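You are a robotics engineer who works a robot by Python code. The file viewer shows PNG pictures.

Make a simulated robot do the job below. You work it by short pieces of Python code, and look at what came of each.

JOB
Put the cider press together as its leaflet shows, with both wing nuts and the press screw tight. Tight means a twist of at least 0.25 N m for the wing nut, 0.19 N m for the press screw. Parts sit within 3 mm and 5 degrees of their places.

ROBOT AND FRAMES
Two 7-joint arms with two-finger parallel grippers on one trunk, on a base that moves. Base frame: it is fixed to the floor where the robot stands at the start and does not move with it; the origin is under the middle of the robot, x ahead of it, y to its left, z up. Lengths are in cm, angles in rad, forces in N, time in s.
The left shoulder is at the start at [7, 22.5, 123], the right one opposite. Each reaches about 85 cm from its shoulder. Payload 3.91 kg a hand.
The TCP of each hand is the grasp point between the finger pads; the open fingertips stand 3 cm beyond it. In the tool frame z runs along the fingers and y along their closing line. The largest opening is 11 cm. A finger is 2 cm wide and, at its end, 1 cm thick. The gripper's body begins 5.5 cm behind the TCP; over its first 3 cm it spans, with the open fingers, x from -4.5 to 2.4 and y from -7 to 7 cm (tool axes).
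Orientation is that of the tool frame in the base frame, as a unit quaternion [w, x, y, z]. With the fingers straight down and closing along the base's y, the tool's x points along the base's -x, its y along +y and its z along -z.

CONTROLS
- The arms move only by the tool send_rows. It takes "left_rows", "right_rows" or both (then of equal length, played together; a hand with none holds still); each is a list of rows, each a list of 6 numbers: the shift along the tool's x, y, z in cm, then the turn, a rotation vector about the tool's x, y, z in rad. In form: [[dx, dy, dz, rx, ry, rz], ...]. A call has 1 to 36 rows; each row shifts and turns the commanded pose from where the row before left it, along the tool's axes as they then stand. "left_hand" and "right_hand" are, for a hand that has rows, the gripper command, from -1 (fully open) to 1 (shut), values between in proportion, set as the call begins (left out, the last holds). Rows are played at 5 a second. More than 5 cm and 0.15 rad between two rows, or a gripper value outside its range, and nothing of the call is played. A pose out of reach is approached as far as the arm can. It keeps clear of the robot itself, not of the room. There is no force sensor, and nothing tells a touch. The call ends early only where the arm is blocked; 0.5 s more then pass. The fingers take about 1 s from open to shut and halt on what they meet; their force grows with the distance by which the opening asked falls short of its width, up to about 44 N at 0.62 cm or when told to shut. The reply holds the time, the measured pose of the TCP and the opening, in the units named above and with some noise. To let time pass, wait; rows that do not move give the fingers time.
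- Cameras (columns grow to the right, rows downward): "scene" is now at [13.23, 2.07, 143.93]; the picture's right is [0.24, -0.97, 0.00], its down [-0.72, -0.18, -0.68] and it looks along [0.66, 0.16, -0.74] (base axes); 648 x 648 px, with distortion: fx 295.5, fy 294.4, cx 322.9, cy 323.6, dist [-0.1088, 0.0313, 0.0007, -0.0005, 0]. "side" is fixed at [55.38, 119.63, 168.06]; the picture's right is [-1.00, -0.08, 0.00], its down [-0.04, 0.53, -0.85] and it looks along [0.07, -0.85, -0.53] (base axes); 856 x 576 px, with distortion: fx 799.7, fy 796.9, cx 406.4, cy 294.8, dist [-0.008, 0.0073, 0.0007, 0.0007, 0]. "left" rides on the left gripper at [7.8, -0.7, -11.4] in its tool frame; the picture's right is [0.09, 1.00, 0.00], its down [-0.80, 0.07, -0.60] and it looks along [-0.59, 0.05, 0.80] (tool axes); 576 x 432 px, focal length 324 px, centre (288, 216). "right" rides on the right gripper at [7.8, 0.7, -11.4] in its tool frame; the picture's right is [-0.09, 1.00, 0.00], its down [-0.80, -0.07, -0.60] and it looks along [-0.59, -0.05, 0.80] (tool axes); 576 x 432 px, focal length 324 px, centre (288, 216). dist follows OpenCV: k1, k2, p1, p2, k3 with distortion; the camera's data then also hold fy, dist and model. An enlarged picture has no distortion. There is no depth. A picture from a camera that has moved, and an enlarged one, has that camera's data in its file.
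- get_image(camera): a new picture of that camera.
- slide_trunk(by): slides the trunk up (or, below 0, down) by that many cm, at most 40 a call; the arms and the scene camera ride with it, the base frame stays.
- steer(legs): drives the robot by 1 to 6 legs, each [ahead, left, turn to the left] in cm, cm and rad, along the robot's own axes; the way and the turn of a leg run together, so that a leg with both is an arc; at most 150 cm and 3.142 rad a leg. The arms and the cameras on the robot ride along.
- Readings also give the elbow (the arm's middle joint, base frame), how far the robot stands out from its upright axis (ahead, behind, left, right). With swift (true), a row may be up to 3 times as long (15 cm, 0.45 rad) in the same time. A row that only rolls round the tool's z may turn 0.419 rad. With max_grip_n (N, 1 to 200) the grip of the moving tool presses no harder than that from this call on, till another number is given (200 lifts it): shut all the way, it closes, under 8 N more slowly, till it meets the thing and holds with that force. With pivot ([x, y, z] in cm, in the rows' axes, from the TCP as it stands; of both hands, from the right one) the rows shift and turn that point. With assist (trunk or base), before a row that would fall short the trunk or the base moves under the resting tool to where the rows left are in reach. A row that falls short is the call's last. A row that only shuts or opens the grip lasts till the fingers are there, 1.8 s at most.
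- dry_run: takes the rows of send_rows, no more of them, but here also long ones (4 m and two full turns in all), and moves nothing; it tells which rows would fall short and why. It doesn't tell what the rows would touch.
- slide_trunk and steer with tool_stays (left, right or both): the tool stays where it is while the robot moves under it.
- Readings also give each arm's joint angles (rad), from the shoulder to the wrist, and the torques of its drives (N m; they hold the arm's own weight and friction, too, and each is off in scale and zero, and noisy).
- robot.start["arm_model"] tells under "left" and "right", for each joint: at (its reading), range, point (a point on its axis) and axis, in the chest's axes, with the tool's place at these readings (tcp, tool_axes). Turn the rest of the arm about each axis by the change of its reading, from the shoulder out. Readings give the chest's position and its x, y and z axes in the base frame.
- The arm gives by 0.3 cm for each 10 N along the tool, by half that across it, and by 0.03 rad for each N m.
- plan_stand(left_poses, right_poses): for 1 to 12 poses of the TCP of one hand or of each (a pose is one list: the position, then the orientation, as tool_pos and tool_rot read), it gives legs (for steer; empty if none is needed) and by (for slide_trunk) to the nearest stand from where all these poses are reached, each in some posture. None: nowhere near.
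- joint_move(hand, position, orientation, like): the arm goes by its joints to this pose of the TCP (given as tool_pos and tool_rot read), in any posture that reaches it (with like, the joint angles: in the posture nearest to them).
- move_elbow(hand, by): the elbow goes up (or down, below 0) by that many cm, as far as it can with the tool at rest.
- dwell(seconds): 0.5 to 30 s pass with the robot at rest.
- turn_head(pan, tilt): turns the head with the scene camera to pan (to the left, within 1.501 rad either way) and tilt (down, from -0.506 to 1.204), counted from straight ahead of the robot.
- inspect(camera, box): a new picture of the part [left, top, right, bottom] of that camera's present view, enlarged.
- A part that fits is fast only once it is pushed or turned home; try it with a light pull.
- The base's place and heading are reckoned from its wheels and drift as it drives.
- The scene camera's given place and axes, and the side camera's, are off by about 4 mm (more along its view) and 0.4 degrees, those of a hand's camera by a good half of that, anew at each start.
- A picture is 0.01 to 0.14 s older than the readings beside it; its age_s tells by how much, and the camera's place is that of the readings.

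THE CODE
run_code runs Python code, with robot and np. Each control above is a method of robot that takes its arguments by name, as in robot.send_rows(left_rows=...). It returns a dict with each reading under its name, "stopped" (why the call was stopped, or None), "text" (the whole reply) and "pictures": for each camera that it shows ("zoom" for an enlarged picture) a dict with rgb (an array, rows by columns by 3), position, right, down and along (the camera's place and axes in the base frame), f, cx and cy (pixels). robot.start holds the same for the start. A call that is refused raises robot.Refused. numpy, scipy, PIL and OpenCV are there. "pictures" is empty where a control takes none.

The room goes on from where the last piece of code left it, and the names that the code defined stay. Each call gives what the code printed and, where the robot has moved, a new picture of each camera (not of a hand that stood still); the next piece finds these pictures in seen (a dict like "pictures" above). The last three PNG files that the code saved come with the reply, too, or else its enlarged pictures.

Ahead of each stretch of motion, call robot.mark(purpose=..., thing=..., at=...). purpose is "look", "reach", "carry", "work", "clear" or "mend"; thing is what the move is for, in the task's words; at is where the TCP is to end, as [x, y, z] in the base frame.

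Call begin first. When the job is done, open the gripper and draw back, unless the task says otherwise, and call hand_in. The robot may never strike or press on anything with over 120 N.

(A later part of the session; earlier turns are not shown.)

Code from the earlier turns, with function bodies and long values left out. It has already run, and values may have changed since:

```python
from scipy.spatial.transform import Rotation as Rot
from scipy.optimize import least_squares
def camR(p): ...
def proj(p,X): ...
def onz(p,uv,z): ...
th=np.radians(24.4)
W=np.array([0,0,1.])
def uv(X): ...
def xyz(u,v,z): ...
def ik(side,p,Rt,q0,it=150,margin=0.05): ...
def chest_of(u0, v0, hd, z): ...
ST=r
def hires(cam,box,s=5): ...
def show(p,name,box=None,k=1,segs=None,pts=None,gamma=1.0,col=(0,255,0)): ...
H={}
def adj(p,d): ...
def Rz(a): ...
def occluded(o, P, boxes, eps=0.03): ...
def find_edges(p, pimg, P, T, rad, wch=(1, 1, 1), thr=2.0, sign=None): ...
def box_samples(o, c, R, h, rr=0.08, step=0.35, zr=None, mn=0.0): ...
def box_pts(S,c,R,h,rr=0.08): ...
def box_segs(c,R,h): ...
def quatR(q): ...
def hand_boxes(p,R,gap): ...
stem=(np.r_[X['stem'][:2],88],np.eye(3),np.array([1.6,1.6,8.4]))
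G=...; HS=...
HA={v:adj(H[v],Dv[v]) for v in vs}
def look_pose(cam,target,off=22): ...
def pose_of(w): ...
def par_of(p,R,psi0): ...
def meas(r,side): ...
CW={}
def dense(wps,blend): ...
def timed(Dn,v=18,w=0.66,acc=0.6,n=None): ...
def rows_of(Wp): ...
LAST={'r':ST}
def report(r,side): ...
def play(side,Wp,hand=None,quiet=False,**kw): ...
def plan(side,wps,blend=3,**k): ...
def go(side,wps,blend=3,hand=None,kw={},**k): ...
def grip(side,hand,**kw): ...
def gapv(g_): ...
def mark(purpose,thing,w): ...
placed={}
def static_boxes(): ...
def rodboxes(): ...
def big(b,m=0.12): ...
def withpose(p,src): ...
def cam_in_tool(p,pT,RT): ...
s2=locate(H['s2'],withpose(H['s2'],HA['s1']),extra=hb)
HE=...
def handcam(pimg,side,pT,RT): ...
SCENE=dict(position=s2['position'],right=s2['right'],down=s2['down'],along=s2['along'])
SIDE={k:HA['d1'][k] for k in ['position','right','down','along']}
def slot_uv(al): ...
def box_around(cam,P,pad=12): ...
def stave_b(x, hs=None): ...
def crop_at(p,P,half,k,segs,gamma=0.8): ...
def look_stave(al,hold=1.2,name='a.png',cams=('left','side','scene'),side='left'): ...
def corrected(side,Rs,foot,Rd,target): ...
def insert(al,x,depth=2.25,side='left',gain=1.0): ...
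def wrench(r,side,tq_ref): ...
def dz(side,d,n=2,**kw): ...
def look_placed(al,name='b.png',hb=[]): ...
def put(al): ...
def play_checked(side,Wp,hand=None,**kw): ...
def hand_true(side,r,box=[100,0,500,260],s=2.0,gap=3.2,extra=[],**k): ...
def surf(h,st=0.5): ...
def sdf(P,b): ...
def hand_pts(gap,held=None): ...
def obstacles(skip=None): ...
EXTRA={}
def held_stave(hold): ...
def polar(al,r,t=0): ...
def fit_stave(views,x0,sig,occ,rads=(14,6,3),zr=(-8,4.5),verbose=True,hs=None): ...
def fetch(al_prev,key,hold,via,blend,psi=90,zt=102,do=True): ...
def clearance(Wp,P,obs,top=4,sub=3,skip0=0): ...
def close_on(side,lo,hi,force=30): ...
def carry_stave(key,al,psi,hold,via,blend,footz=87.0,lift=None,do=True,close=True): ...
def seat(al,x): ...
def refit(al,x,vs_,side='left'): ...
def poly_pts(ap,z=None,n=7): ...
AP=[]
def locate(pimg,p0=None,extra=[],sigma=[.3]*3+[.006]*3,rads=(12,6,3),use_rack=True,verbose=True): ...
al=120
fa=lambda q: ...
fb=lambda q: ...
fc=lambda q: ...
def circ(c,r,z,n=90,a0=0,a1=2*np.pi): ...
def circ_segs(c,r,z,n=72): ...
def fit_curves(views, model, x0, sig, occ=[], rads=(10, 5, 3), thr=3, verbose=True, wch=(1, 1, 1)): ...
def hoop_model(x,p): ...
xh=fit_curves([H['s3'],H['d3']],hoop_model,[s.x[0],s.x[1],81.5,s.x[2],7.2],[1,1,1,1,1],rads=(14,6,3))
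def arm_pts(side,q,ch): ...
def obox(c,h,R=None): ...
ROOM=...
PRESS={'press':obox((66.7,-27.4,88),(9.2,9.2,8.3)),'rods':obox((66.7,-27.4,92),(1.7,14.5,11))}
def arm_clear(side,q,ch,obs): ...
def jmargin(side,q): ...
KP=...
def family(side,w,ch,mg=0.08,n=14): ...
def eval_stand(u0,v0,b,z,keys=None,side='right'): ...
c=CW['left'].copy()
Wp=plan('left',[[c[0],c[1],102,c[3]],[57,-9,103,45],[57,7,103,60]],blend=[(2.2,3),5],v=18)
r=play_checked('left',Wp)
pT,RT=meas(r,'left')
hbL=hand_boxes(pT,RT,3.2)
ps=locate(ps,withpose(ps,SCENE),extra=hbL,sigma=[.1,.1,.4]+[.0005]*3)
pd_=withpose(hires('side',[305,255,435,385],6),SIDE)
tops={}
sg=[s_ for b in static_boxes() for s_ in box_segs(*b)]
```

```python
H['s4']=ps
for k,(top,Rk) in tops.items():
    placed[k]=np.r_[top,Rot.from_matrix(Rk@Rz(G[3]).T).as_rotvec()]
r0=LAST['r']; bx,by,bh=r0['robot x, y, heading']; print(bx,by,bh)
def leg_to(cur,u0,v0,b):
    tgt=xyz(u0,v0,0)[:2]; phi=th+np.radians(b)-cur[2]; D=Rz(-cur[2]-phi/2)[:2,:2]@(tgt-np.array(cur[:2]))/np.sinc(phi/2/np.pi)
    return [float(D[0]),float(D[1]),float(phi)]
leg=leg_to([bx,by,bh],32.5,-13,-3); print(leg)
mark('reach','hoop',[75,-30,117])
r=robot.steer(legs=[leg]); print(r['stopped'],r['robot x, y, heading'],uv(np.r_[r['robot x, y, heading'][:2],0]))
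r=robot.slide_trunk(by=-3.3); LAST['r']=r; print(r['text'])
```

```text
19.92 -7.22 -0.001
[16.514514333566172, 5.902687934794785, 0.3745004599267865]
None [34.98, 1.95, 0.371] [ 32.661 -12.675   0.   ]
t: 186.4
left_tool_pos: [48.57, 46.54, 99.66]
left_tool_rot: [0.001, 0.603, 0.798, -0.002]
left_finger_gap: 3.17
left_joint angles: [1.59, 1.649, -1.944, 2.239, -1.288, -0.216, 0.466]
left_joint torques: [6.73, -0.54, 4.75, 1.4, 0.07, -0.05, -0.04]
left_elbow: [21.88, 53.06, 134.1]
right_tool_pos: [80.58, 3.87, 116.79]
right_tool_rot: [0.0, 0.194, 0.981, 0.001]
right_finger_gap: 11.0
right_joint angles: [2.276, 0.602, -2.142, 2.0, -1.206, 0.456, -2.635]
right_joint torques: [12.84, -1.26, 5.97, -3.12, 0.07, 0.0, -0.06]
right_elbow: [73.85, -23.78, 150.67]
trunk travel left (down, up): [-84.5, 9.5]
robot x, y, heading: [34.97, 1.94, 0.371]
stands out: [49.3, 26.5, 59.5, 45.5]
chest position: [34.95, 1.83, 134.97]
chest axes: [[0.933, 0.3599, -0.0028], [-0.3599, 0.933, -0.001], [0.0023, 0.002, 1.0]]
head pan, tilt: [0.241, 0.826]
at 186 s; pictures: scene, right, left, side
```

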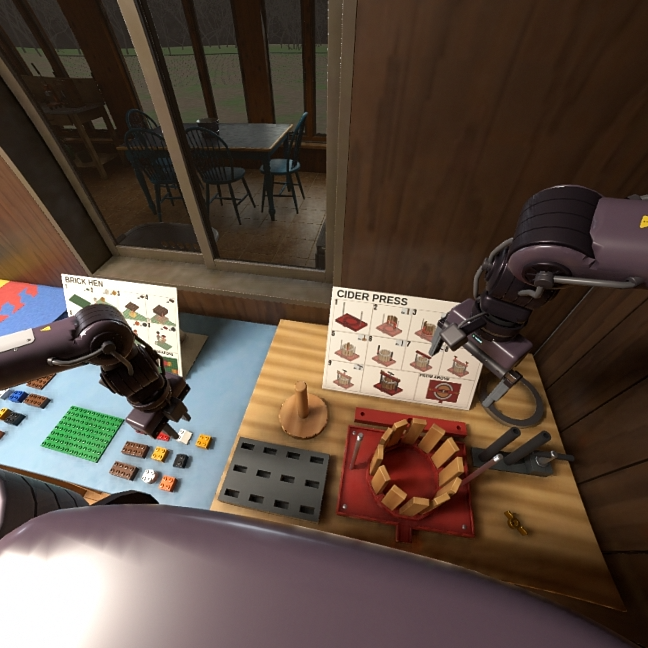

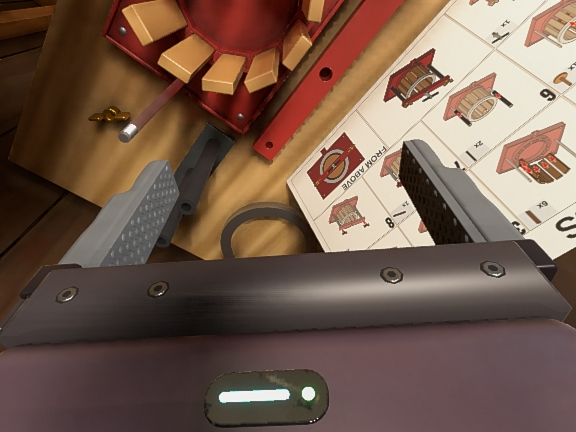

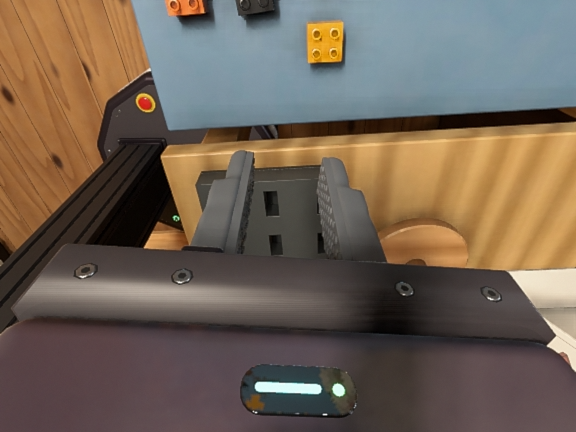

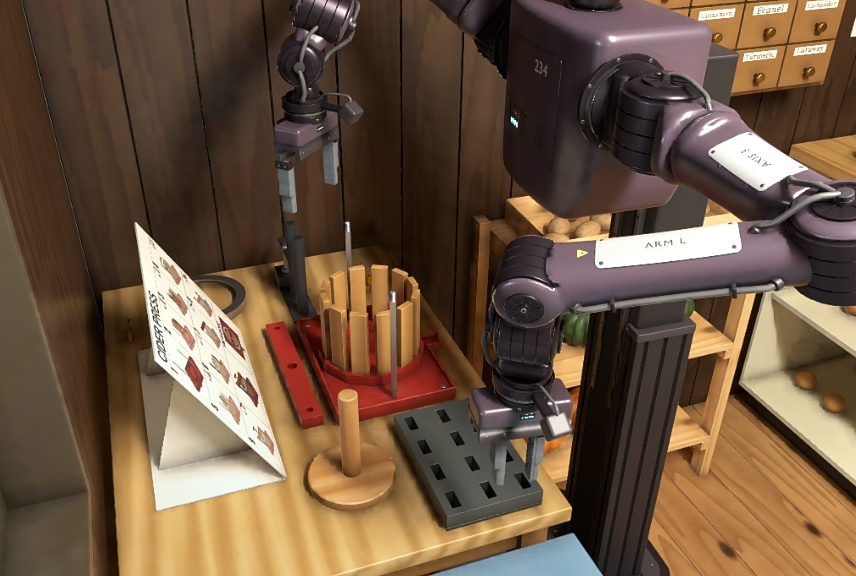

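```python
def locate(pimg,p0=None,extra=[],sigma=[.3]*3+[.006]*3,rads=(12,6,3),use_rack=True,verbose=True,more=None):
    p0=pimg if p0 is None else p0
    d=np.zeros(6)
    for rad in rads:
        p=adj(p0,d); o=p['position']; sb=static_boxes(); occ=rodboxes()+([stem] if stem is not None else [])+extra
        L=[poly_pts(a) for a in AP]+(more(p) if more else [])
        P=np.concatenate([l[0] for l in L]);T=np.concatenate([l[1] for l in L])
        m=~occluded(o,P,occ+[big(b) for b in sb])&((P-o)@camR(p)[2]>3); PP=[];Q=[];N=[]
        if m.any():
            ok,q,n=find_edges(p,pimg,P[m],T[m],rad,(1,.6,.6),thr=3); PP=[P[m][ok]];Q=[q[ok]];N=[n[ok]]
        if use_rack:
          for i,b in enumerate(sb):
            S_=box_samples(o,*b,step=0.5,zr=ZR); P,T=box_pts(S_,*b); m=~occluded(o,P,occ+[big(c) for j,c in enumerate(sb) if j!=i])&((P-o)@camR(p)[2]>3)
            if m.any():
                ok,q,n=find_edges(p,pimg,P[m],T[m],rad,thr=5); PP.append(P[m][ok]);Q.append(q[ok]);N.append(n[ok])
        PP,Q,N=map(np.concatenate,(PP,Q,N)); c=max(.7,rad/5)
        def f(d):
            e=((proj(adj(p0,d),PP).reshape(-1,2)-Q)*N).sum(1); return np.r_[np.sign(e)*c*np.sqrt(np.log1p((e/c)**2)),d/sigma]
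        s=least_squares(f,d,x_scale='jac'); d=s.x
    if verbose: print('locate n',len(PP),'med',np.median(np.abs(s.fun)).round(2),'d',d[:3],np.degrees(d[3:]),'sd',np.sqrt(np.diag(np.linalg.inv(s.jac.T@s.jac)))[:3])
    return adj(p0,d)
ZR=(-4,8)
def relpose(a,b): Ra=camR(a); return Ra@(b['position']-a['position']),camR(b)@Ra.T
def applyrel(a,rel):
    Ra=camR(a); R=rel[1]@Ra; return dict(a,position=a['position']+Ra.T@rel[0],right=R[0],down=R[1],along=R[2])
REL=relpose(H['s2'],s2); print(REL[0],relpose(H['s1'],HA['s1'])[0])
r=LAST['r']; pT,RT=meas(r,'right'); hbR=hand_boxes(pT,RT,11)
ps=hires('scene',[335,400,500,545],6); ps0=applyrel(ps,REL); ps1=locate(ps,ps0,extra=hbR,sigma=[.5]*3+[.004]*3,rads=(20,10,5,3))
c1,R1=cam_in_tool(HA['r1'],*meas(ST,'right')); HE['right']=(c1,R1); print(c1,R1.ravel())
pr=hires('right',[100,0,450,220],3); pr0=handcam(pr,'right',pT,RT); pr1=locate(pr,pr0,extra=hbR[:3],sigma=[.5]*3+[.006]*3,rads=(25,12,5,3))
sg=[s_ for b in static_boxes() for s_ in box_segs(*b)]
show(ps1,'a.png',segs=sg,gamma=.8); show(pr1,'b.png',segs=sg,gamma=.8)
pf=hires('right',[120,120,460,230],3); show(pf,'c.png',gamma=.7)
```

```text
[-0.177  0.146 -0.706] [-0.124  0.096 -0.725]
locate n 518 med 0.38 d [ 0.24  -0.048  0.085] [0.146 0.139 0.373] sd [0.063 0.04  0.039]
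[  7.685   0.737 -11.136] [-0.09   0.996 -0.003 -0.8   -0.074 -0.596 -0.594 -0.051  0.803]
locate n 259 med 0.22 d [ 0.33  -0.003  0.091] [0.217 0.184 0.352] sd [0.032 0.036 0.033]
at 186 s; pictures: a.png, b.png, c.png
```

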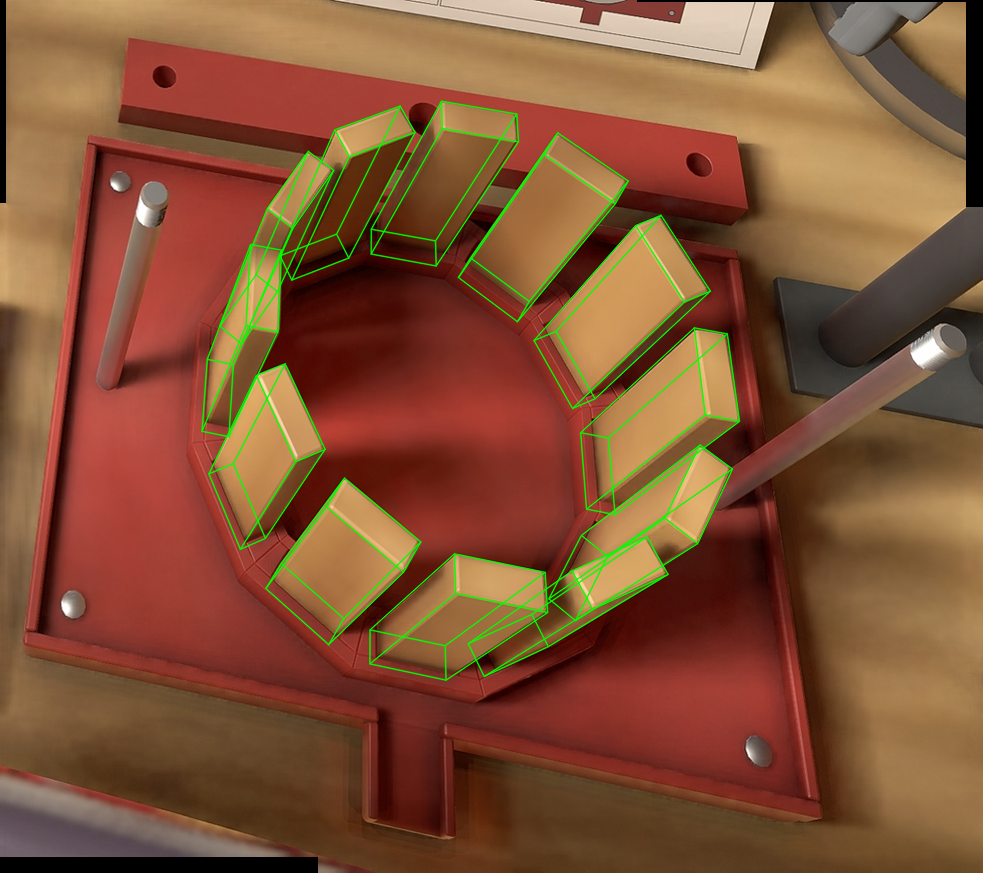

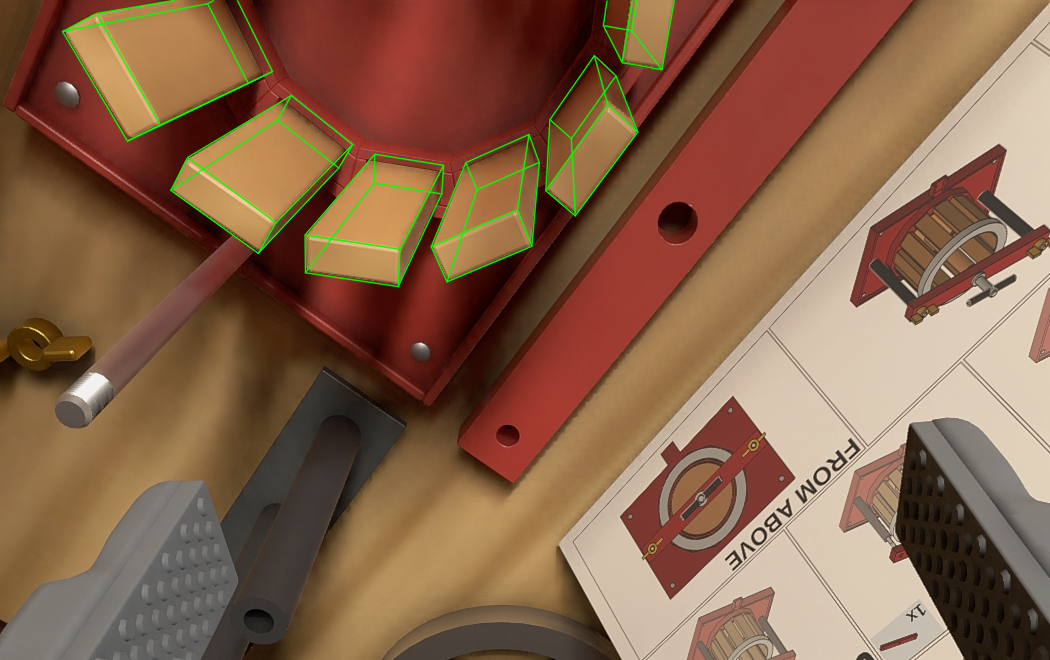

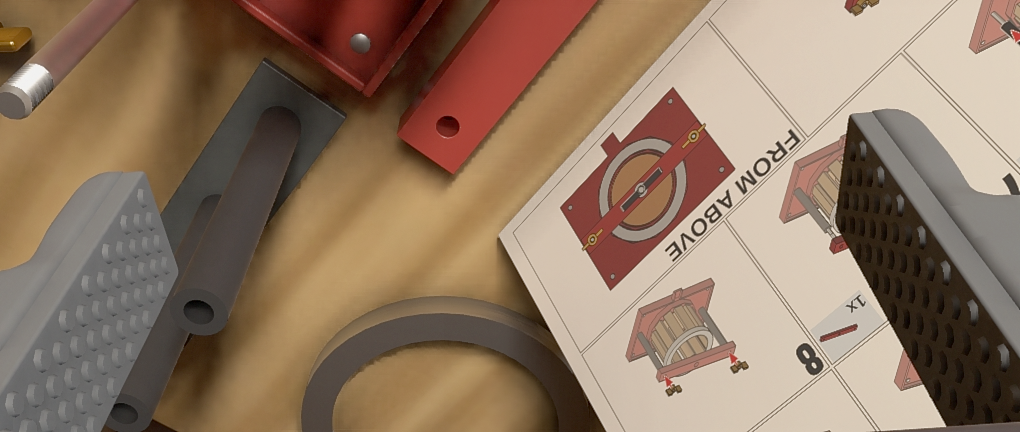

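```python
OFF=[Rz(np.radians(0.36)),None]; OFF[1]=ps1['position']*[1,1,0]+[0,0,ps0['position'][2]]-OFF[0]@ps0['position']
def meas(r,side): return OFF[0]@np.array(r[side+'_tool_pos'],float)+OFF[1],OFF[0]@quatR(r[side+'_tool_rot'])
def chest(r): return OFF[0]@np.array(r['chest position'])+OFF[1],OFF[0]@np.array(r['chest axes']).T
def mark(purpose,thing,w): robot.mark(purpose=purpose,thing=thing,at=[float(a) for a in (OFF[0].T@(xyz(*w[:3])-OFF[1])).round(1)])
def scene_guess(p):
    q=applyrel(p,REL); R=camR(q)@OFF[0].T; return dict(q,position=OFF[0]@q['position']+OFF[1],right=R[0],down=R[1],along=R[2])
SCENE={k:ps1[k] for k in ['position','right','down','along']}
FC=np.array([(0.95,-5.625,3),(-0.92,-5.625,3),(0.95,5.6,3),(-0.95,5.6,3)]); fq=np.array([(143,172),(178,270),(849,114),(836,215)])
def pc_of(x,R0=R1): R=R0@Rot.from_rotvec(x[3:]).as_matrix(); return dict(pf,position=x[:3],right=R[0],down=R[1],along=R[2])
print(onz(pc_of(np.r_[c1,0,0,0]),fq,3.0))
s=least_squares(lambda x:np.r_[(proj(pc_of(x),FC)-fq).ravel()/1.5,(x[:3]-c1)/0.15,x[3:]/0.002],np.r_[c1,0,0,0]); print(s.x[:3],np.degrees(s.x[3:]),s.fun[:8])
HE['right']=(s.x[:3],camR(pc_of(s.x)))
pT,RT=meas(r,'right'); c,Rc=HE['right']; R2=camR(pr1).T@Rc; p2=pr1['position']-R2@c
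print(par_of(pT,RT,133),par_of(p2,R2,133))
CW['right']=par_of(p2,R2,133); CW['right'][4:]=par_of(pT,RT,133)[4:]*0.5; CW['left']=par_of(*meas(r,'left'),81); print(CW); CH=chest(r)
```

```text
[[ 1.089 -5.636  3.   ]
 [-0.782 -5.615  3.   ]
 [ 1.059  5.54   3.   ]
 [-0.727  5.54   3.   ]]
[  7.588   0.766 -11.214] [ 0.034  0.035 -0.039] [ 0.545 -0.018 -0.36  -0.33   0.142 -1.603 -0.327  2.196]
[ 75.294 -29.717 116.79  133.587  -0.112   0.022] [ 75.21  -29.765 116.764 133.618  -0.21    0.31 ]
{'right': array([ 75.21 , -29.765, 116.764, 133.618,  -0.056,   0.011]), 'left': array([63.444, 22.292, 99.66 , 81.808,  0.114, -0.23 ])}
at 186 s; pictures: none, as the robot has not moved
```

```python
EXTRA.clear(); EXTRA.update(slvA=obox((74.69,-47.4,89),(1.1,1.1,8.6)),slvB=obox((74.68,-53.9,89),(1.1,1.1,8.6)),screw=obox((74.8,-60.8,84.7),(2.2,4.8,4.7)),beam=obox((81.1,-28.65,81),(1.7,14.5,1.1),Rz(np.radians(0.45))),**{k:ROOM[k] for k in ['leaf','wallR','wallB','strut']})
def sim_arm(side,Wp,obs=None):
    q=np.array(LAST['r'][side+'_joint angles']); ch=chest(LAST['r']); worst=(99,None,0); obs=obs or {**ROOM,**PRESS,**EXTRA}
    for i,w in enumerate(Wp):
        p,R=pose_of(w); q,e=ik(side,ch[1].T@(p-ch[0]),ch[1].T@R,q,margin=0.08,it=30); d,k=arm_clear(side,q,ch,obs)
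        if d<worst[0]: worst=(round(d,1),k,i)
    print('arm: worst',worst,'end q',q,'e %.3f'%e,'elbow',uv(arm_pts(side,q,ch)[0][3]).round(0))
hoop_c=uv(xh[:3]); w=[hoop_c[0]-8.13,hoop_c[1]-0.02,83.3,90]
Wp=plan('right',[[w[0]-0.5,w[1]+1,108,95],[w[0],w[1],92,90],w],blend=[7,4],v=16)
clearance(Wp,hand_pts(4.2),obstacles()); clearance(Wp[:8],hand_pts(11),obstacles()); sim_arm('right',Wp)
print(robot.dry_run(right_rows=rows_of(Wp))['text'])
```

```text
clear 20 rows [('screw', (2.76, 19.0)), ('slvB', (4.01, 15.7)), ('leaf', (6.5, 20.0)), ('slvA', (6.73, 17.7))]
clear 7 rows [('rodR', (9.44, 5.0)), ('slvA', (11.19, 7.0)), ('slvB', (11.88, 7.0)), ('strut', (14.35, 7.0))]
arm: worst (np.float64(5.5), 'slvB', 19) end q [ 1.343  0.561 -2.424  0.742 -0.673  0.49  -2.683] e 0.000 elbow [ 63. -52. 128.]
every row is in reach
at 186 s; pictures: scene, side
```

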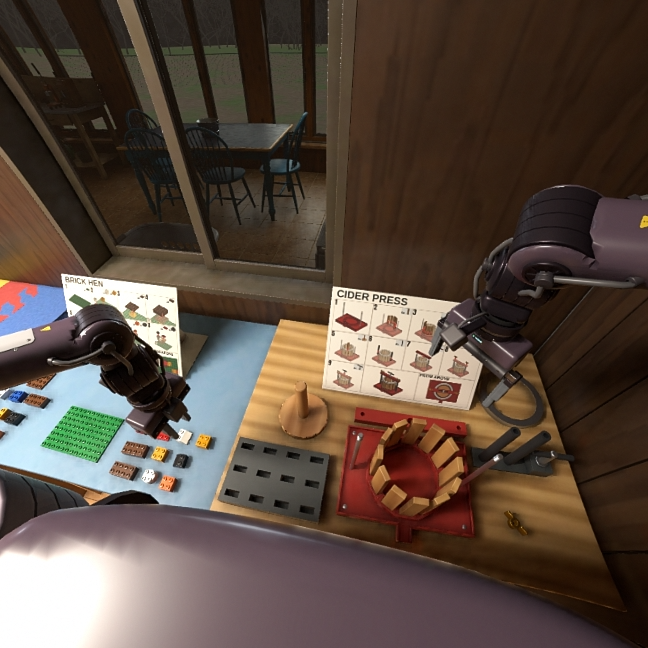

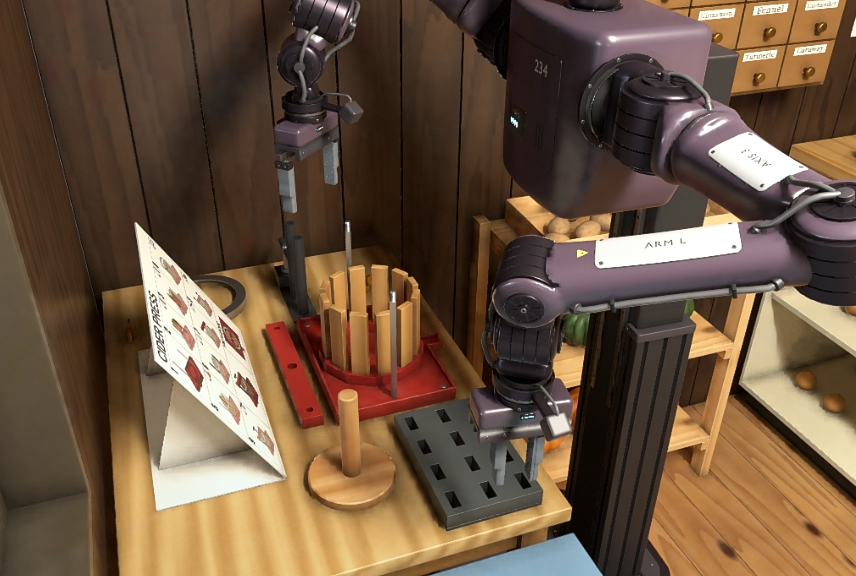

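```python
H['s5']=withpose(hires('scene',[460,380,590,550],6),ps1); H['s6']=ps1; H['r2']=pr1
mark('reach','hoop',w)
r=play('right',Wp,hand=gapv(4.2))
pT,RT=meas(r,'right')
H['r3']=handcam(hires('right',[150,0,576,260],2.5),'right',pT,RT)
sg=circ_segs(xh,xh[3],xh[2])+circ_segs(xh,xh[4],xh[2])+circ_segs(xh,xh[3],79.92)
show(H['r3'],'a.png',gamma=.6,segs=[s for s in sg if (s[0]-H['r3']['position'])@H['r3']['along']>3]); show(H['s5'],'b.png',gamma=.6)
pd_=withpose(hires('side',[170,170,310,320],6),SIDE); show(pd_,'c.png',gamma=.6)
```

```text
right t 190.9 stop None meas [ 85.574 -58.468  83.19   89.883   0.062   0.096] err [ 0.111 -0.123 -0.11  -0.117  0.062  0.096] gap 4.2 q [ 1.33  0.6  -2.32  0.74 -0.75  0.44 -2.76] elb [ 61. -53. 127.] chest z 134.86
at 191 s; pictures: scene, right, side, a.png, b.png, c.png
```

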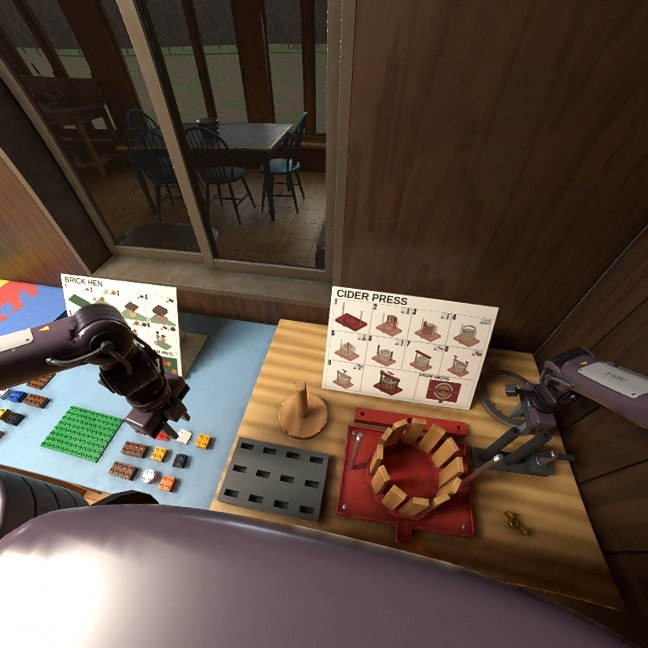

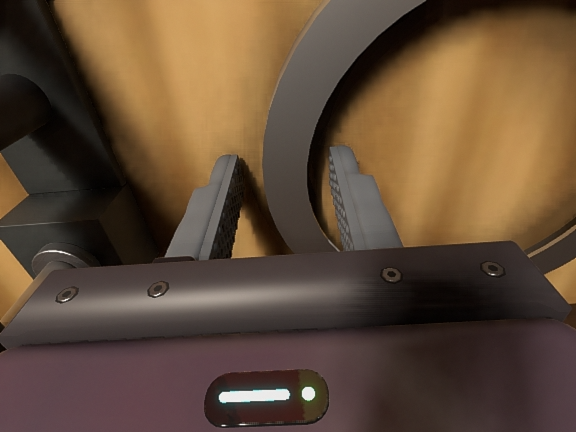

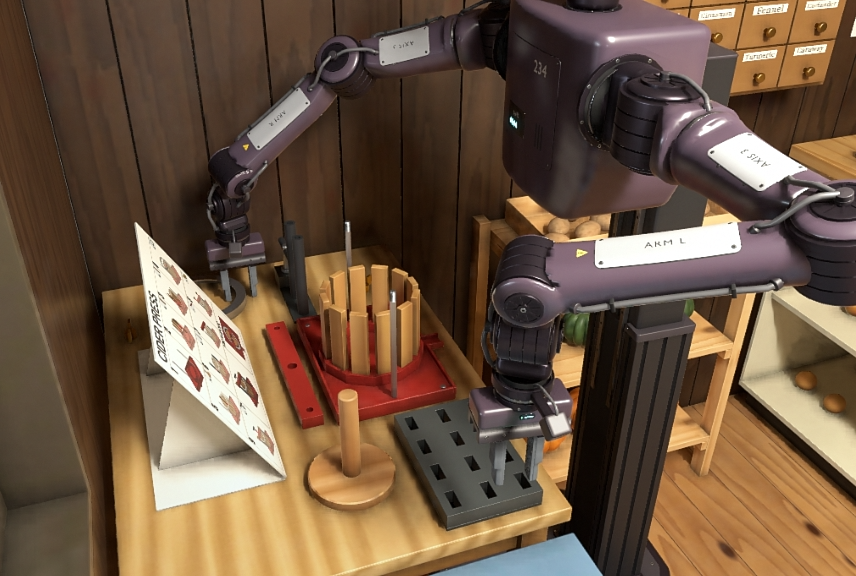

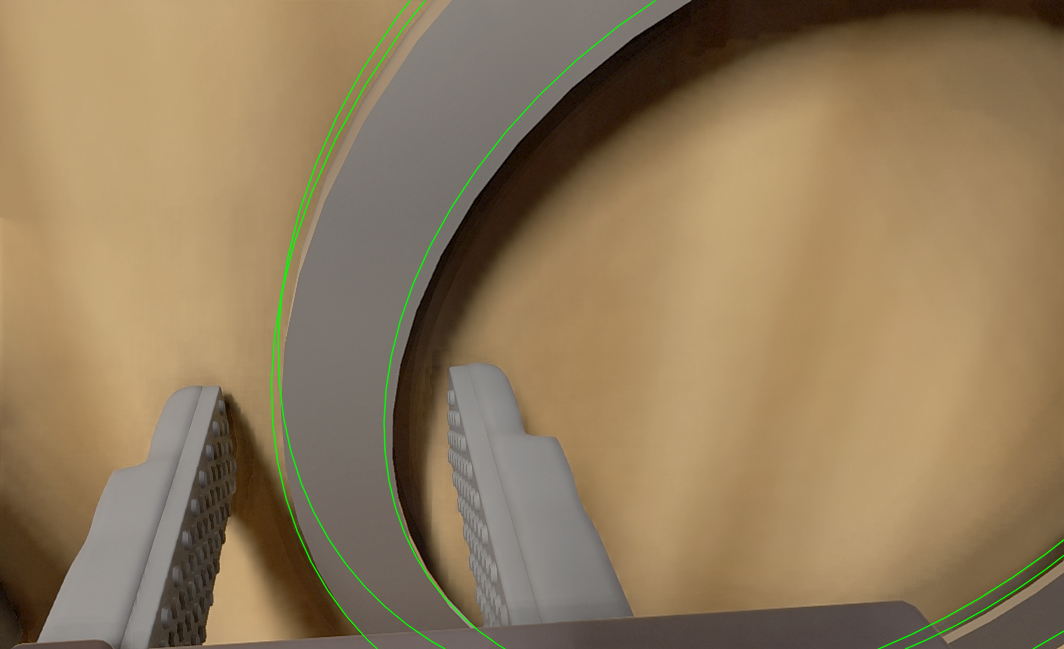

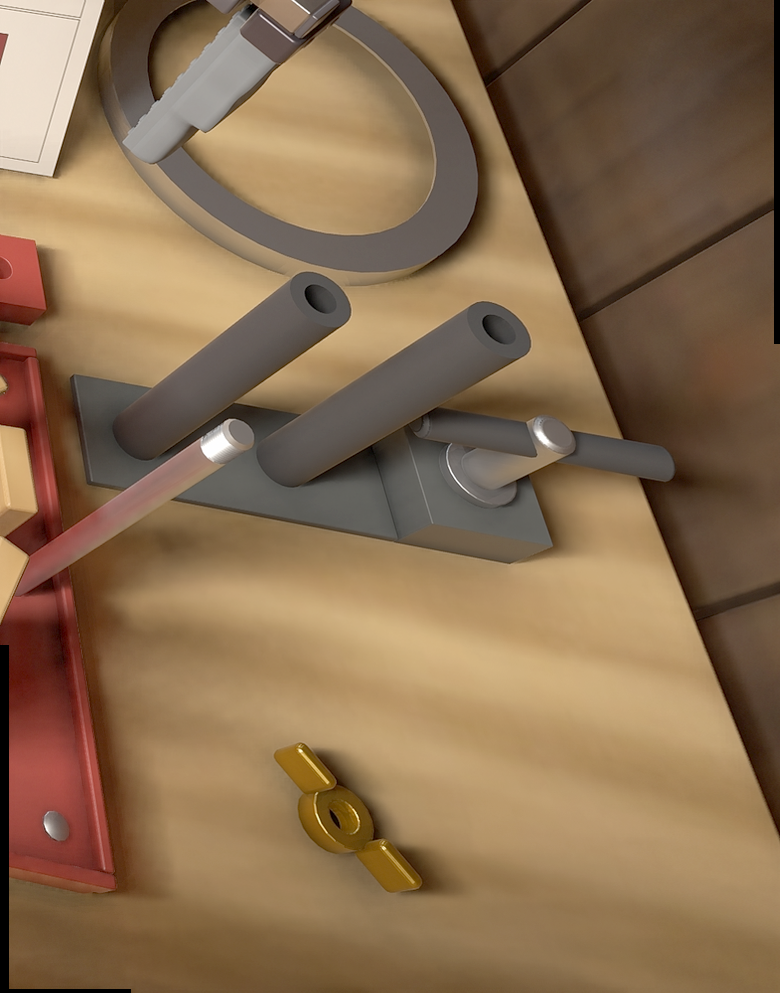

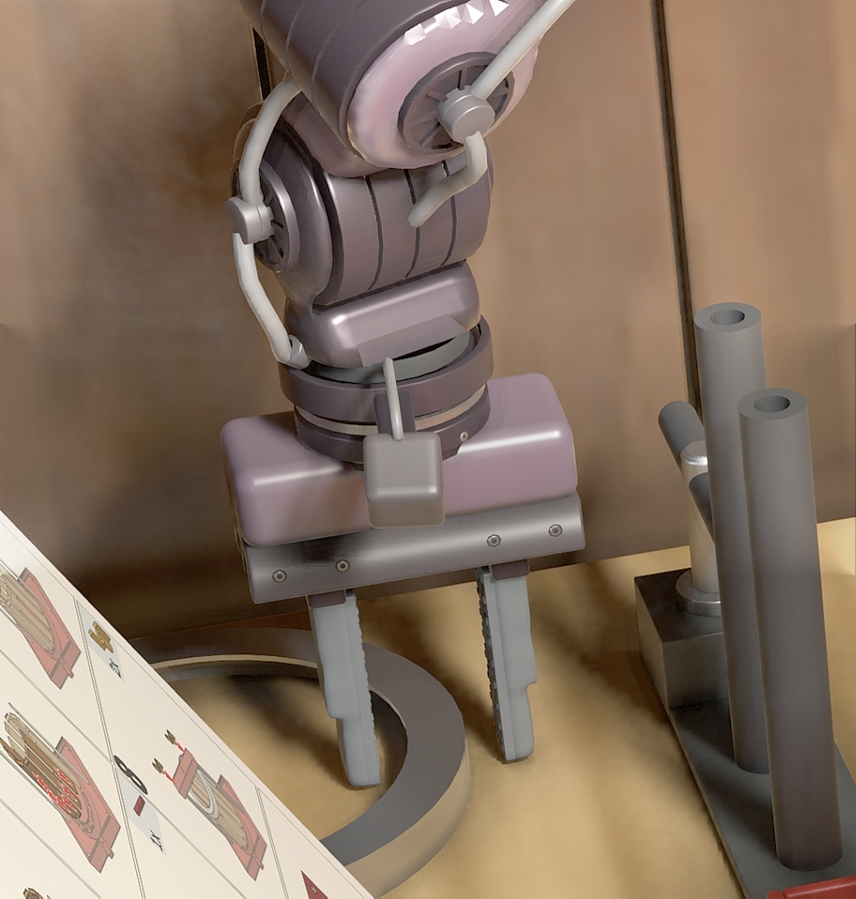

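```python
def hoop_pts(x,p=None,rs=(9.15,7.18),dzs=(0,0)):
    R=Rot.from_rotvec([x[3],x[4],0]).as_matrix(); L=[circ([0,0],r_,z_,120) for r_,z_ in zip(rs,dzs)]
    return x[:3]+np.concatenate([l[0] for l in L])@R.T,np.concatenate([l[1] for l in L])@R.T
hb=hand_boxes(pT,RT,4.2)
x0=np.r_[xyz(hoop_c[0]+0.15,hoop_c[1]-0.5,81.7),0,0]
xf=fit_curves([H['r3']],hoop_pts,x0,[1,1,1,.002,.002],occ=hb[:3],rads=(20,8,4))
print(uv(xf[:3]),RT.T@(xf[:3]-pT))
x2=fit_curves([H['s5']],hoop_pts,np.r_[xh[:3],0,0],[1,1,.05,.001,.001],rads=(10,5,3)); print(uv(x2[:3]))
x2=fit_curves([H['s5'],H['s3'],pd_],hoop_pts,np.r_[xh[:3],0,0],[1,1,.5,.001,.001],rads=(6,3)); print(uv(x2[:3]))
def hoop_segs(x,p,rs=(9.15,7.18,9.15),dzs=(0,0,-1.8)):
    P=hoop_pts(x,None,rs,dzs)[0].reshape(len(rs),-1,3)
    return [(c[i],c[(i+1)%len(c)]) for c in P for i in range(len(c)) if (c[i]-p['position'])@p['along']>3]
show(H['r3'],'a.png',gamma=.6,segs=hoop_segs(xf,H['r3']))
show(pd_,'b.png',[100,500,600,899],k=2,gamma=.6,segs=hoop_segs(x2,pd_)+[s_ for b in [(pT+RT@[0,sg_*2.6,1.5],RT,np.array([1,.5,1.5])) for sg_ in (-1,1)] for s_ in box_segs(*b)])
```

```text
curves n [50] med 0.31 sd [0.005 0.015 0.038 0.002 0.002]
[ 93.737 -58.537  81.674] [-0.055  8.165  1.507]
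curves n [168] med 0.25 sd [0.031 0.015 0.039 0.001 0.001]
[ 93.556 -58.274  81.606]
curves n [147, 179, 64] med 0.54 sd [0.009 0.007 0.011 0.001 0.001]
[ 93.586 -58.306  81.613]
at 191 s; pictures: a.png, b.png
```

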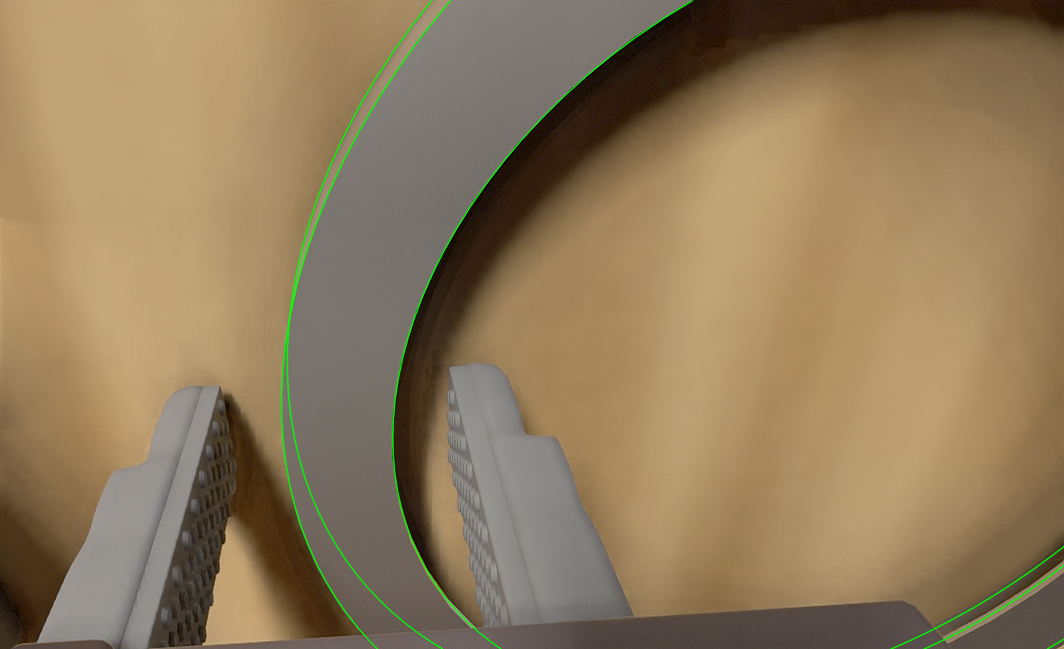

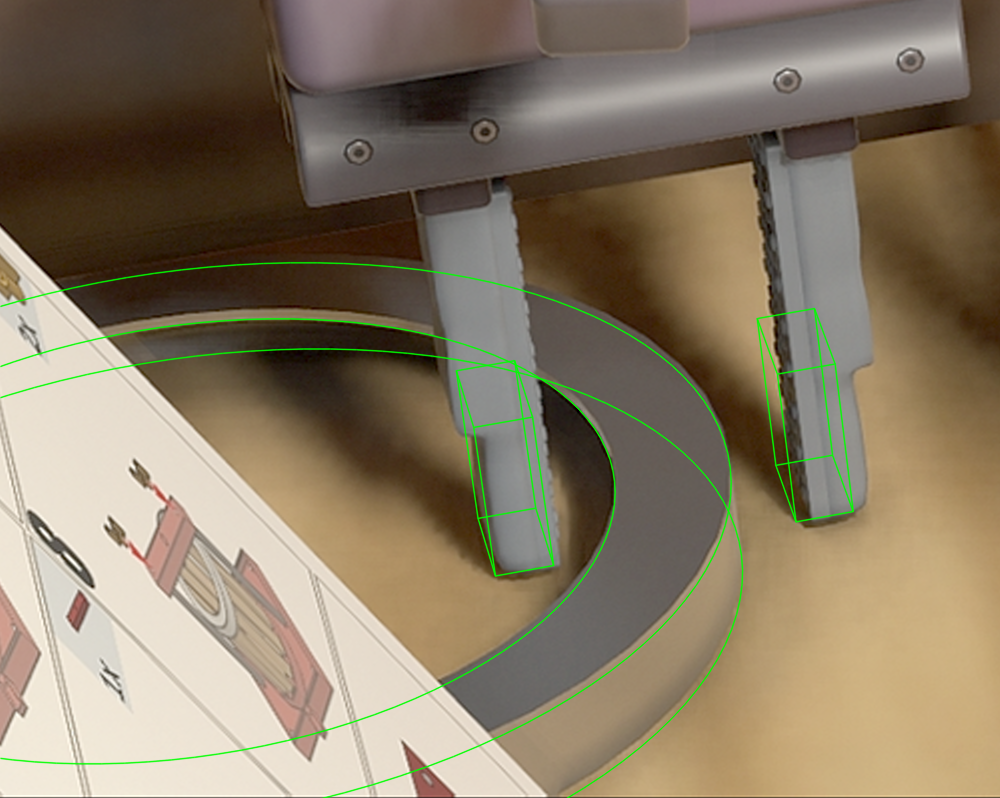

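```python
r=close_on('right',1.7,2.15,200); report(r,'right')
mark('carry','hoop',np.r_[w[:2],w[2]+7])
zc=r['chest position'][2]
r=robot.slide_trunk(by=7); LAST['r']=r; print(r['chest position'][2]-zc)
CW['right'][2]+=7; CW['left'][2]+=7; report(r,'right'); report(r,'left')
pT,RT=meas(r,'right'); hb=hand_boxes(pT,RT,2)
ph=handcam(hires('right',[150,0,576,260],2.5),'right',pT,RT)
pd_=withpose(hires('side',[160,190,300,300],6),SIDE)
ps=hires('scene',[335,350,560,545],5); ps=locate(ps,scene_guess(ps),extra=hb,sigma=[.15]*3+[.001]*3,rads=(10,5,3))
x0=np.r_[pT+RT@[-0.05,8.15,1.5],0,0]
xf=fit_curves([ph],hoop_pts,x0,[.3,.3,.3,.05,.05],occ=hb[:3],rads=(20,8,4)); print(uv(xf[:3]),RT.T@(xf[:3]-pT),np.degrees(uv(np.r_[xf[3:],0])))
xg=fit_curves([ps,pd_],hoop_pts,xf,[.3,.3,.3,.05,.05],occ=hb+[ROOM['leaf']],rads=(12,6,3)); print(uv(xg[:3]),RT.T@(xg[:3]-pT),np.degrees(uv(np.r_[xg[3:],0])))
show(ph,'a.png',gamma=.6,segs=hoop_segs(xf,ph)); show(pd_,'b.png',gamma=.6,segs=hoop_segs(xg,pd_))
```

```text
grip: gap 1.97 after 1.5 s
right t 192.4 stop None meas [ 85.585 -58.418  83.19   89.629   0.317   0.066] err [ 0.122 -0.073 -0.11  -0.371  0.317  0.066] gap 1.97 q [ 1.32  0.59 -2.32  0.74 -0.75  0.44 -2.76] elb [ 62. -53. 127.] chest z 134.86
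7.259999999999991
right t 193.9 stop None meas [ 85.583 -58.373  90.21   89.787   0.25    0.384] err [ 0.12  -0.028 -0.09  -0.213  0.25   0.384] gap 1.97 q [ 1.32  0.59 -2.33  0.73 -0.74  0.45 -2.76] elb [ 62. -53. 134.] chest z 142.12
left t 193.9 stop None meas [ 63.573  22.191 106.62   81.808   0.183  -0.138] err [ 0.13  -0.102 -0.04   0.     0.069  0.091] gap 3.17 q [ 1.64  1.66 -2.    2.24 -1.29 -0.22  0.46] elb [ 41.  39. 141.] chest z 142.12
locate n 533 med 0.37 d [-0.104  0.065  0.068] [0.071 0.037 0.006] sd [0.054 0.043 0.037]
curves n [35] med 0.26 sd [0.009 0.02  0.143 0.008 0.022]
[ 93.701 -58.449  88.583] [-0.056  8.126  1.591] [0.106 0.707 0.   ]
curves n [130, 97] med 0.17 sd [0.011 0.011 0.01  0.001 0.001]
[ 93.572 -58.21   88.705] [0.183 7.995 1.471] [ 0.118 -0.047  0.   ]
at 194 s; pictures: scene, right, left, side, a.png, b.png
```

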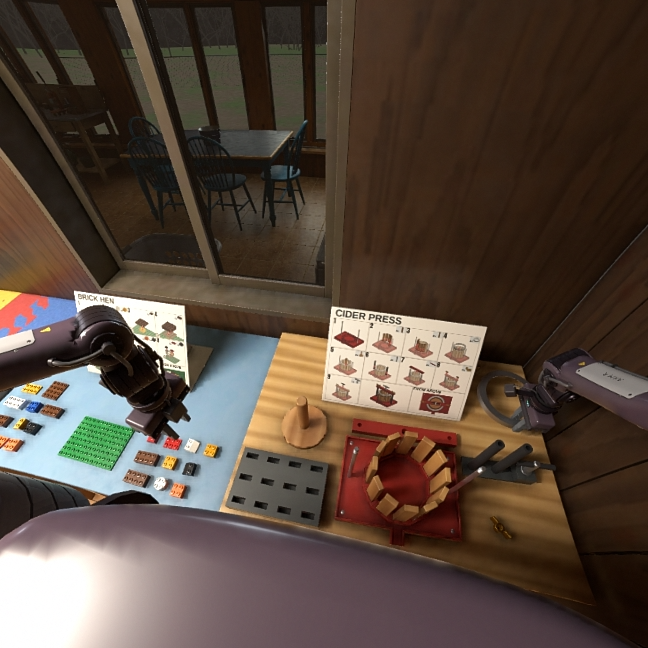

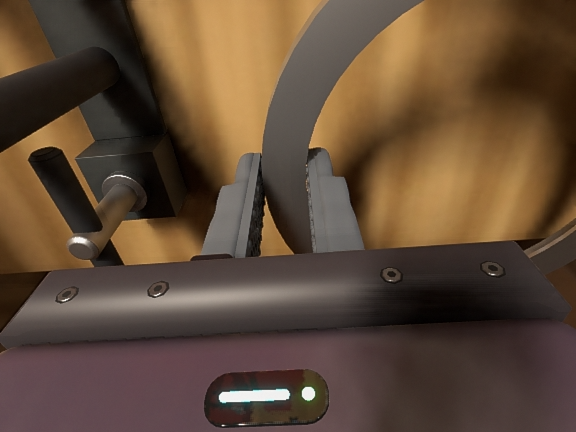

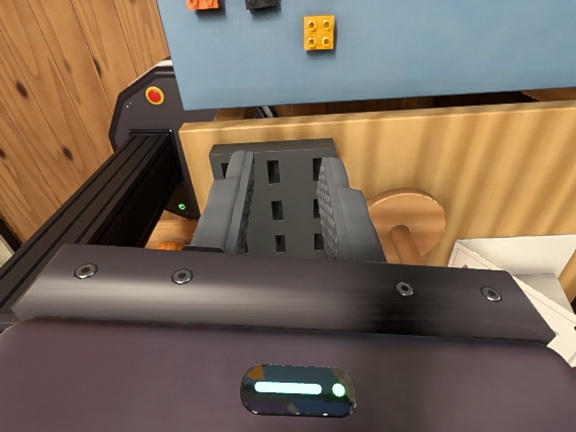

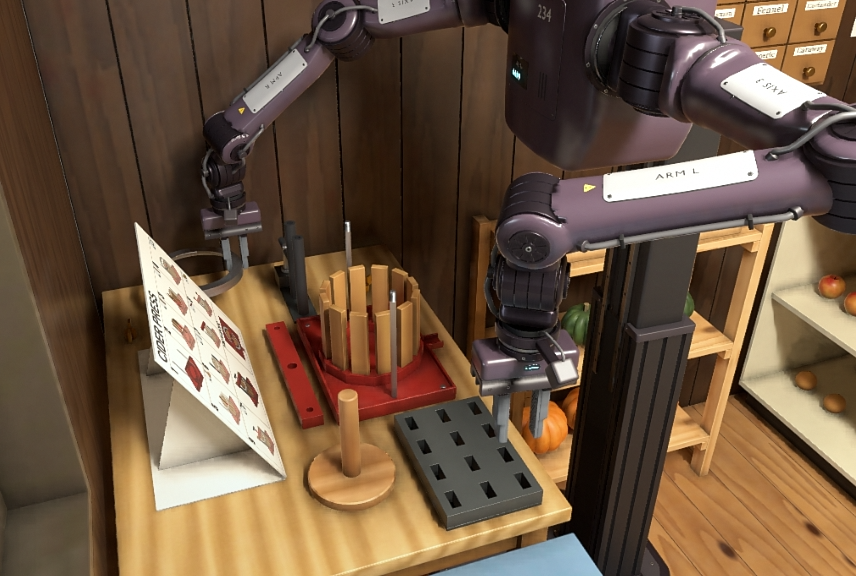

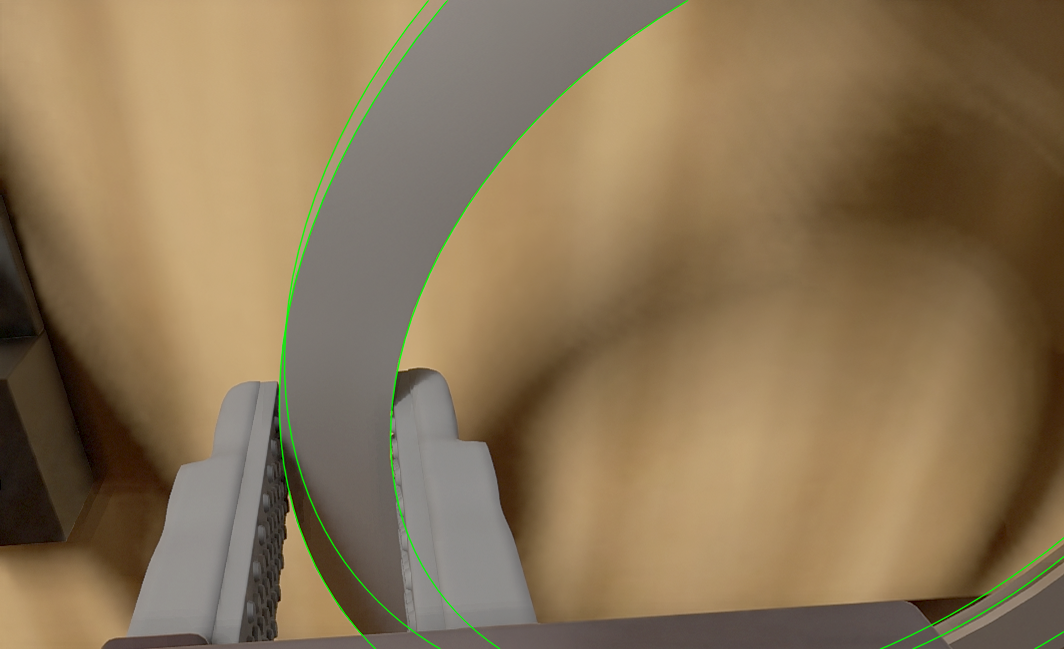

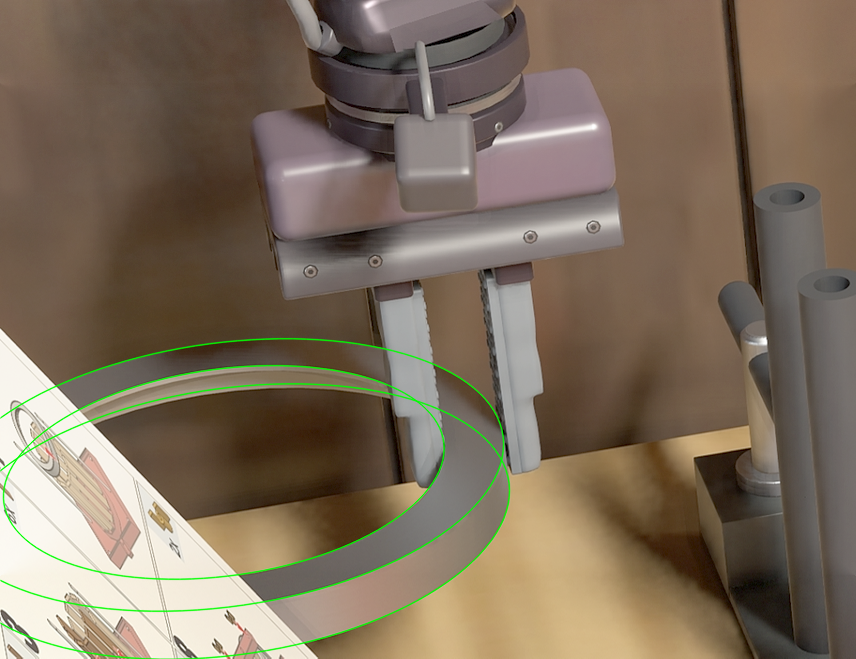

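```python
dlt=uv(xg[:3])-CW['right'][:3]; print(dlt)
ringc=uv(G[:3]); hov=np.r_[ringc[:2]-dlt[:2],98.45-dlt[2],90]
heldH=np.concatenate([circ([0,8.15],r_,z_,60)[0] for r_,z_ in [(9.15,1.5),(9.15,3.3),(7.18,1.5)]])
c=CW['right']
Wp=plan('right',[[c[0]-1,c[1],104,90],[72.5,-38,104,90],[69,-28,103.5,90],[hov[0],hov[1],102.5,90],hov],blend=[(4,3),4,4,(2.5,1.3)],v=14)
m=clearance(Wp,hand_pts(2,heldH),obstacles(),top=7); sim_arm('right',Wp)
assert m>0.55
mark('carry','hoop over the staves',hov)
r=play_checked('right',Wp)
pT,RT=meas(r,'right'); hb=hand_boxes(pT,RT,2)
ph=handcam(hires('right',[150,0,576,260],2.5),'right',pT,RT)
pd_=withpose(hires('side',[305,235,435,345],6),SIDE)
ps=hires('scene',[335,400,500,545],6)
show(ph,'a.png',gamma=.6); show(pd_,'b.png',gamma=.7); show(ps,'c.png',gamma=.7)
```

```text
[ 8.109  0.135 -1.595]
clear 24 rows [(('ring', 90), (0.87, 24.0)), (('ring', 150), (0.91, 24.0)), (('ring', 120), (0.93, 24.0)), (('ring', 30), (0.94, 24.0)), (('ring', 0), (0.98, 24.0)), (('ring', 60), (0.98, 24.0)), (('ring', 210), (0.99, 24.0))]
arm: worst (np.float64(6.8), 'wallR', 11) end q [ 1.531  0.585 -2.204  2.228 -1.044 -0.411 -1.651] e 0.000 elbow [ 63. -53. 140.]
right t 198.9 stop None meas [ 58.682 -27.486 100.04   89.787   0.221   0.129] err [ 0.107  0.097 -0.005 -0.213  0.221  0.129] gap 1.97 q [ 1.5   0.63 -2.16  2.24 -1.08 -0.42 -1.67] elb [ 62. -53. 139.] chest z 141.96
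at 199 s; pictures: scene, right, side, a.png, b.png, c.png
```

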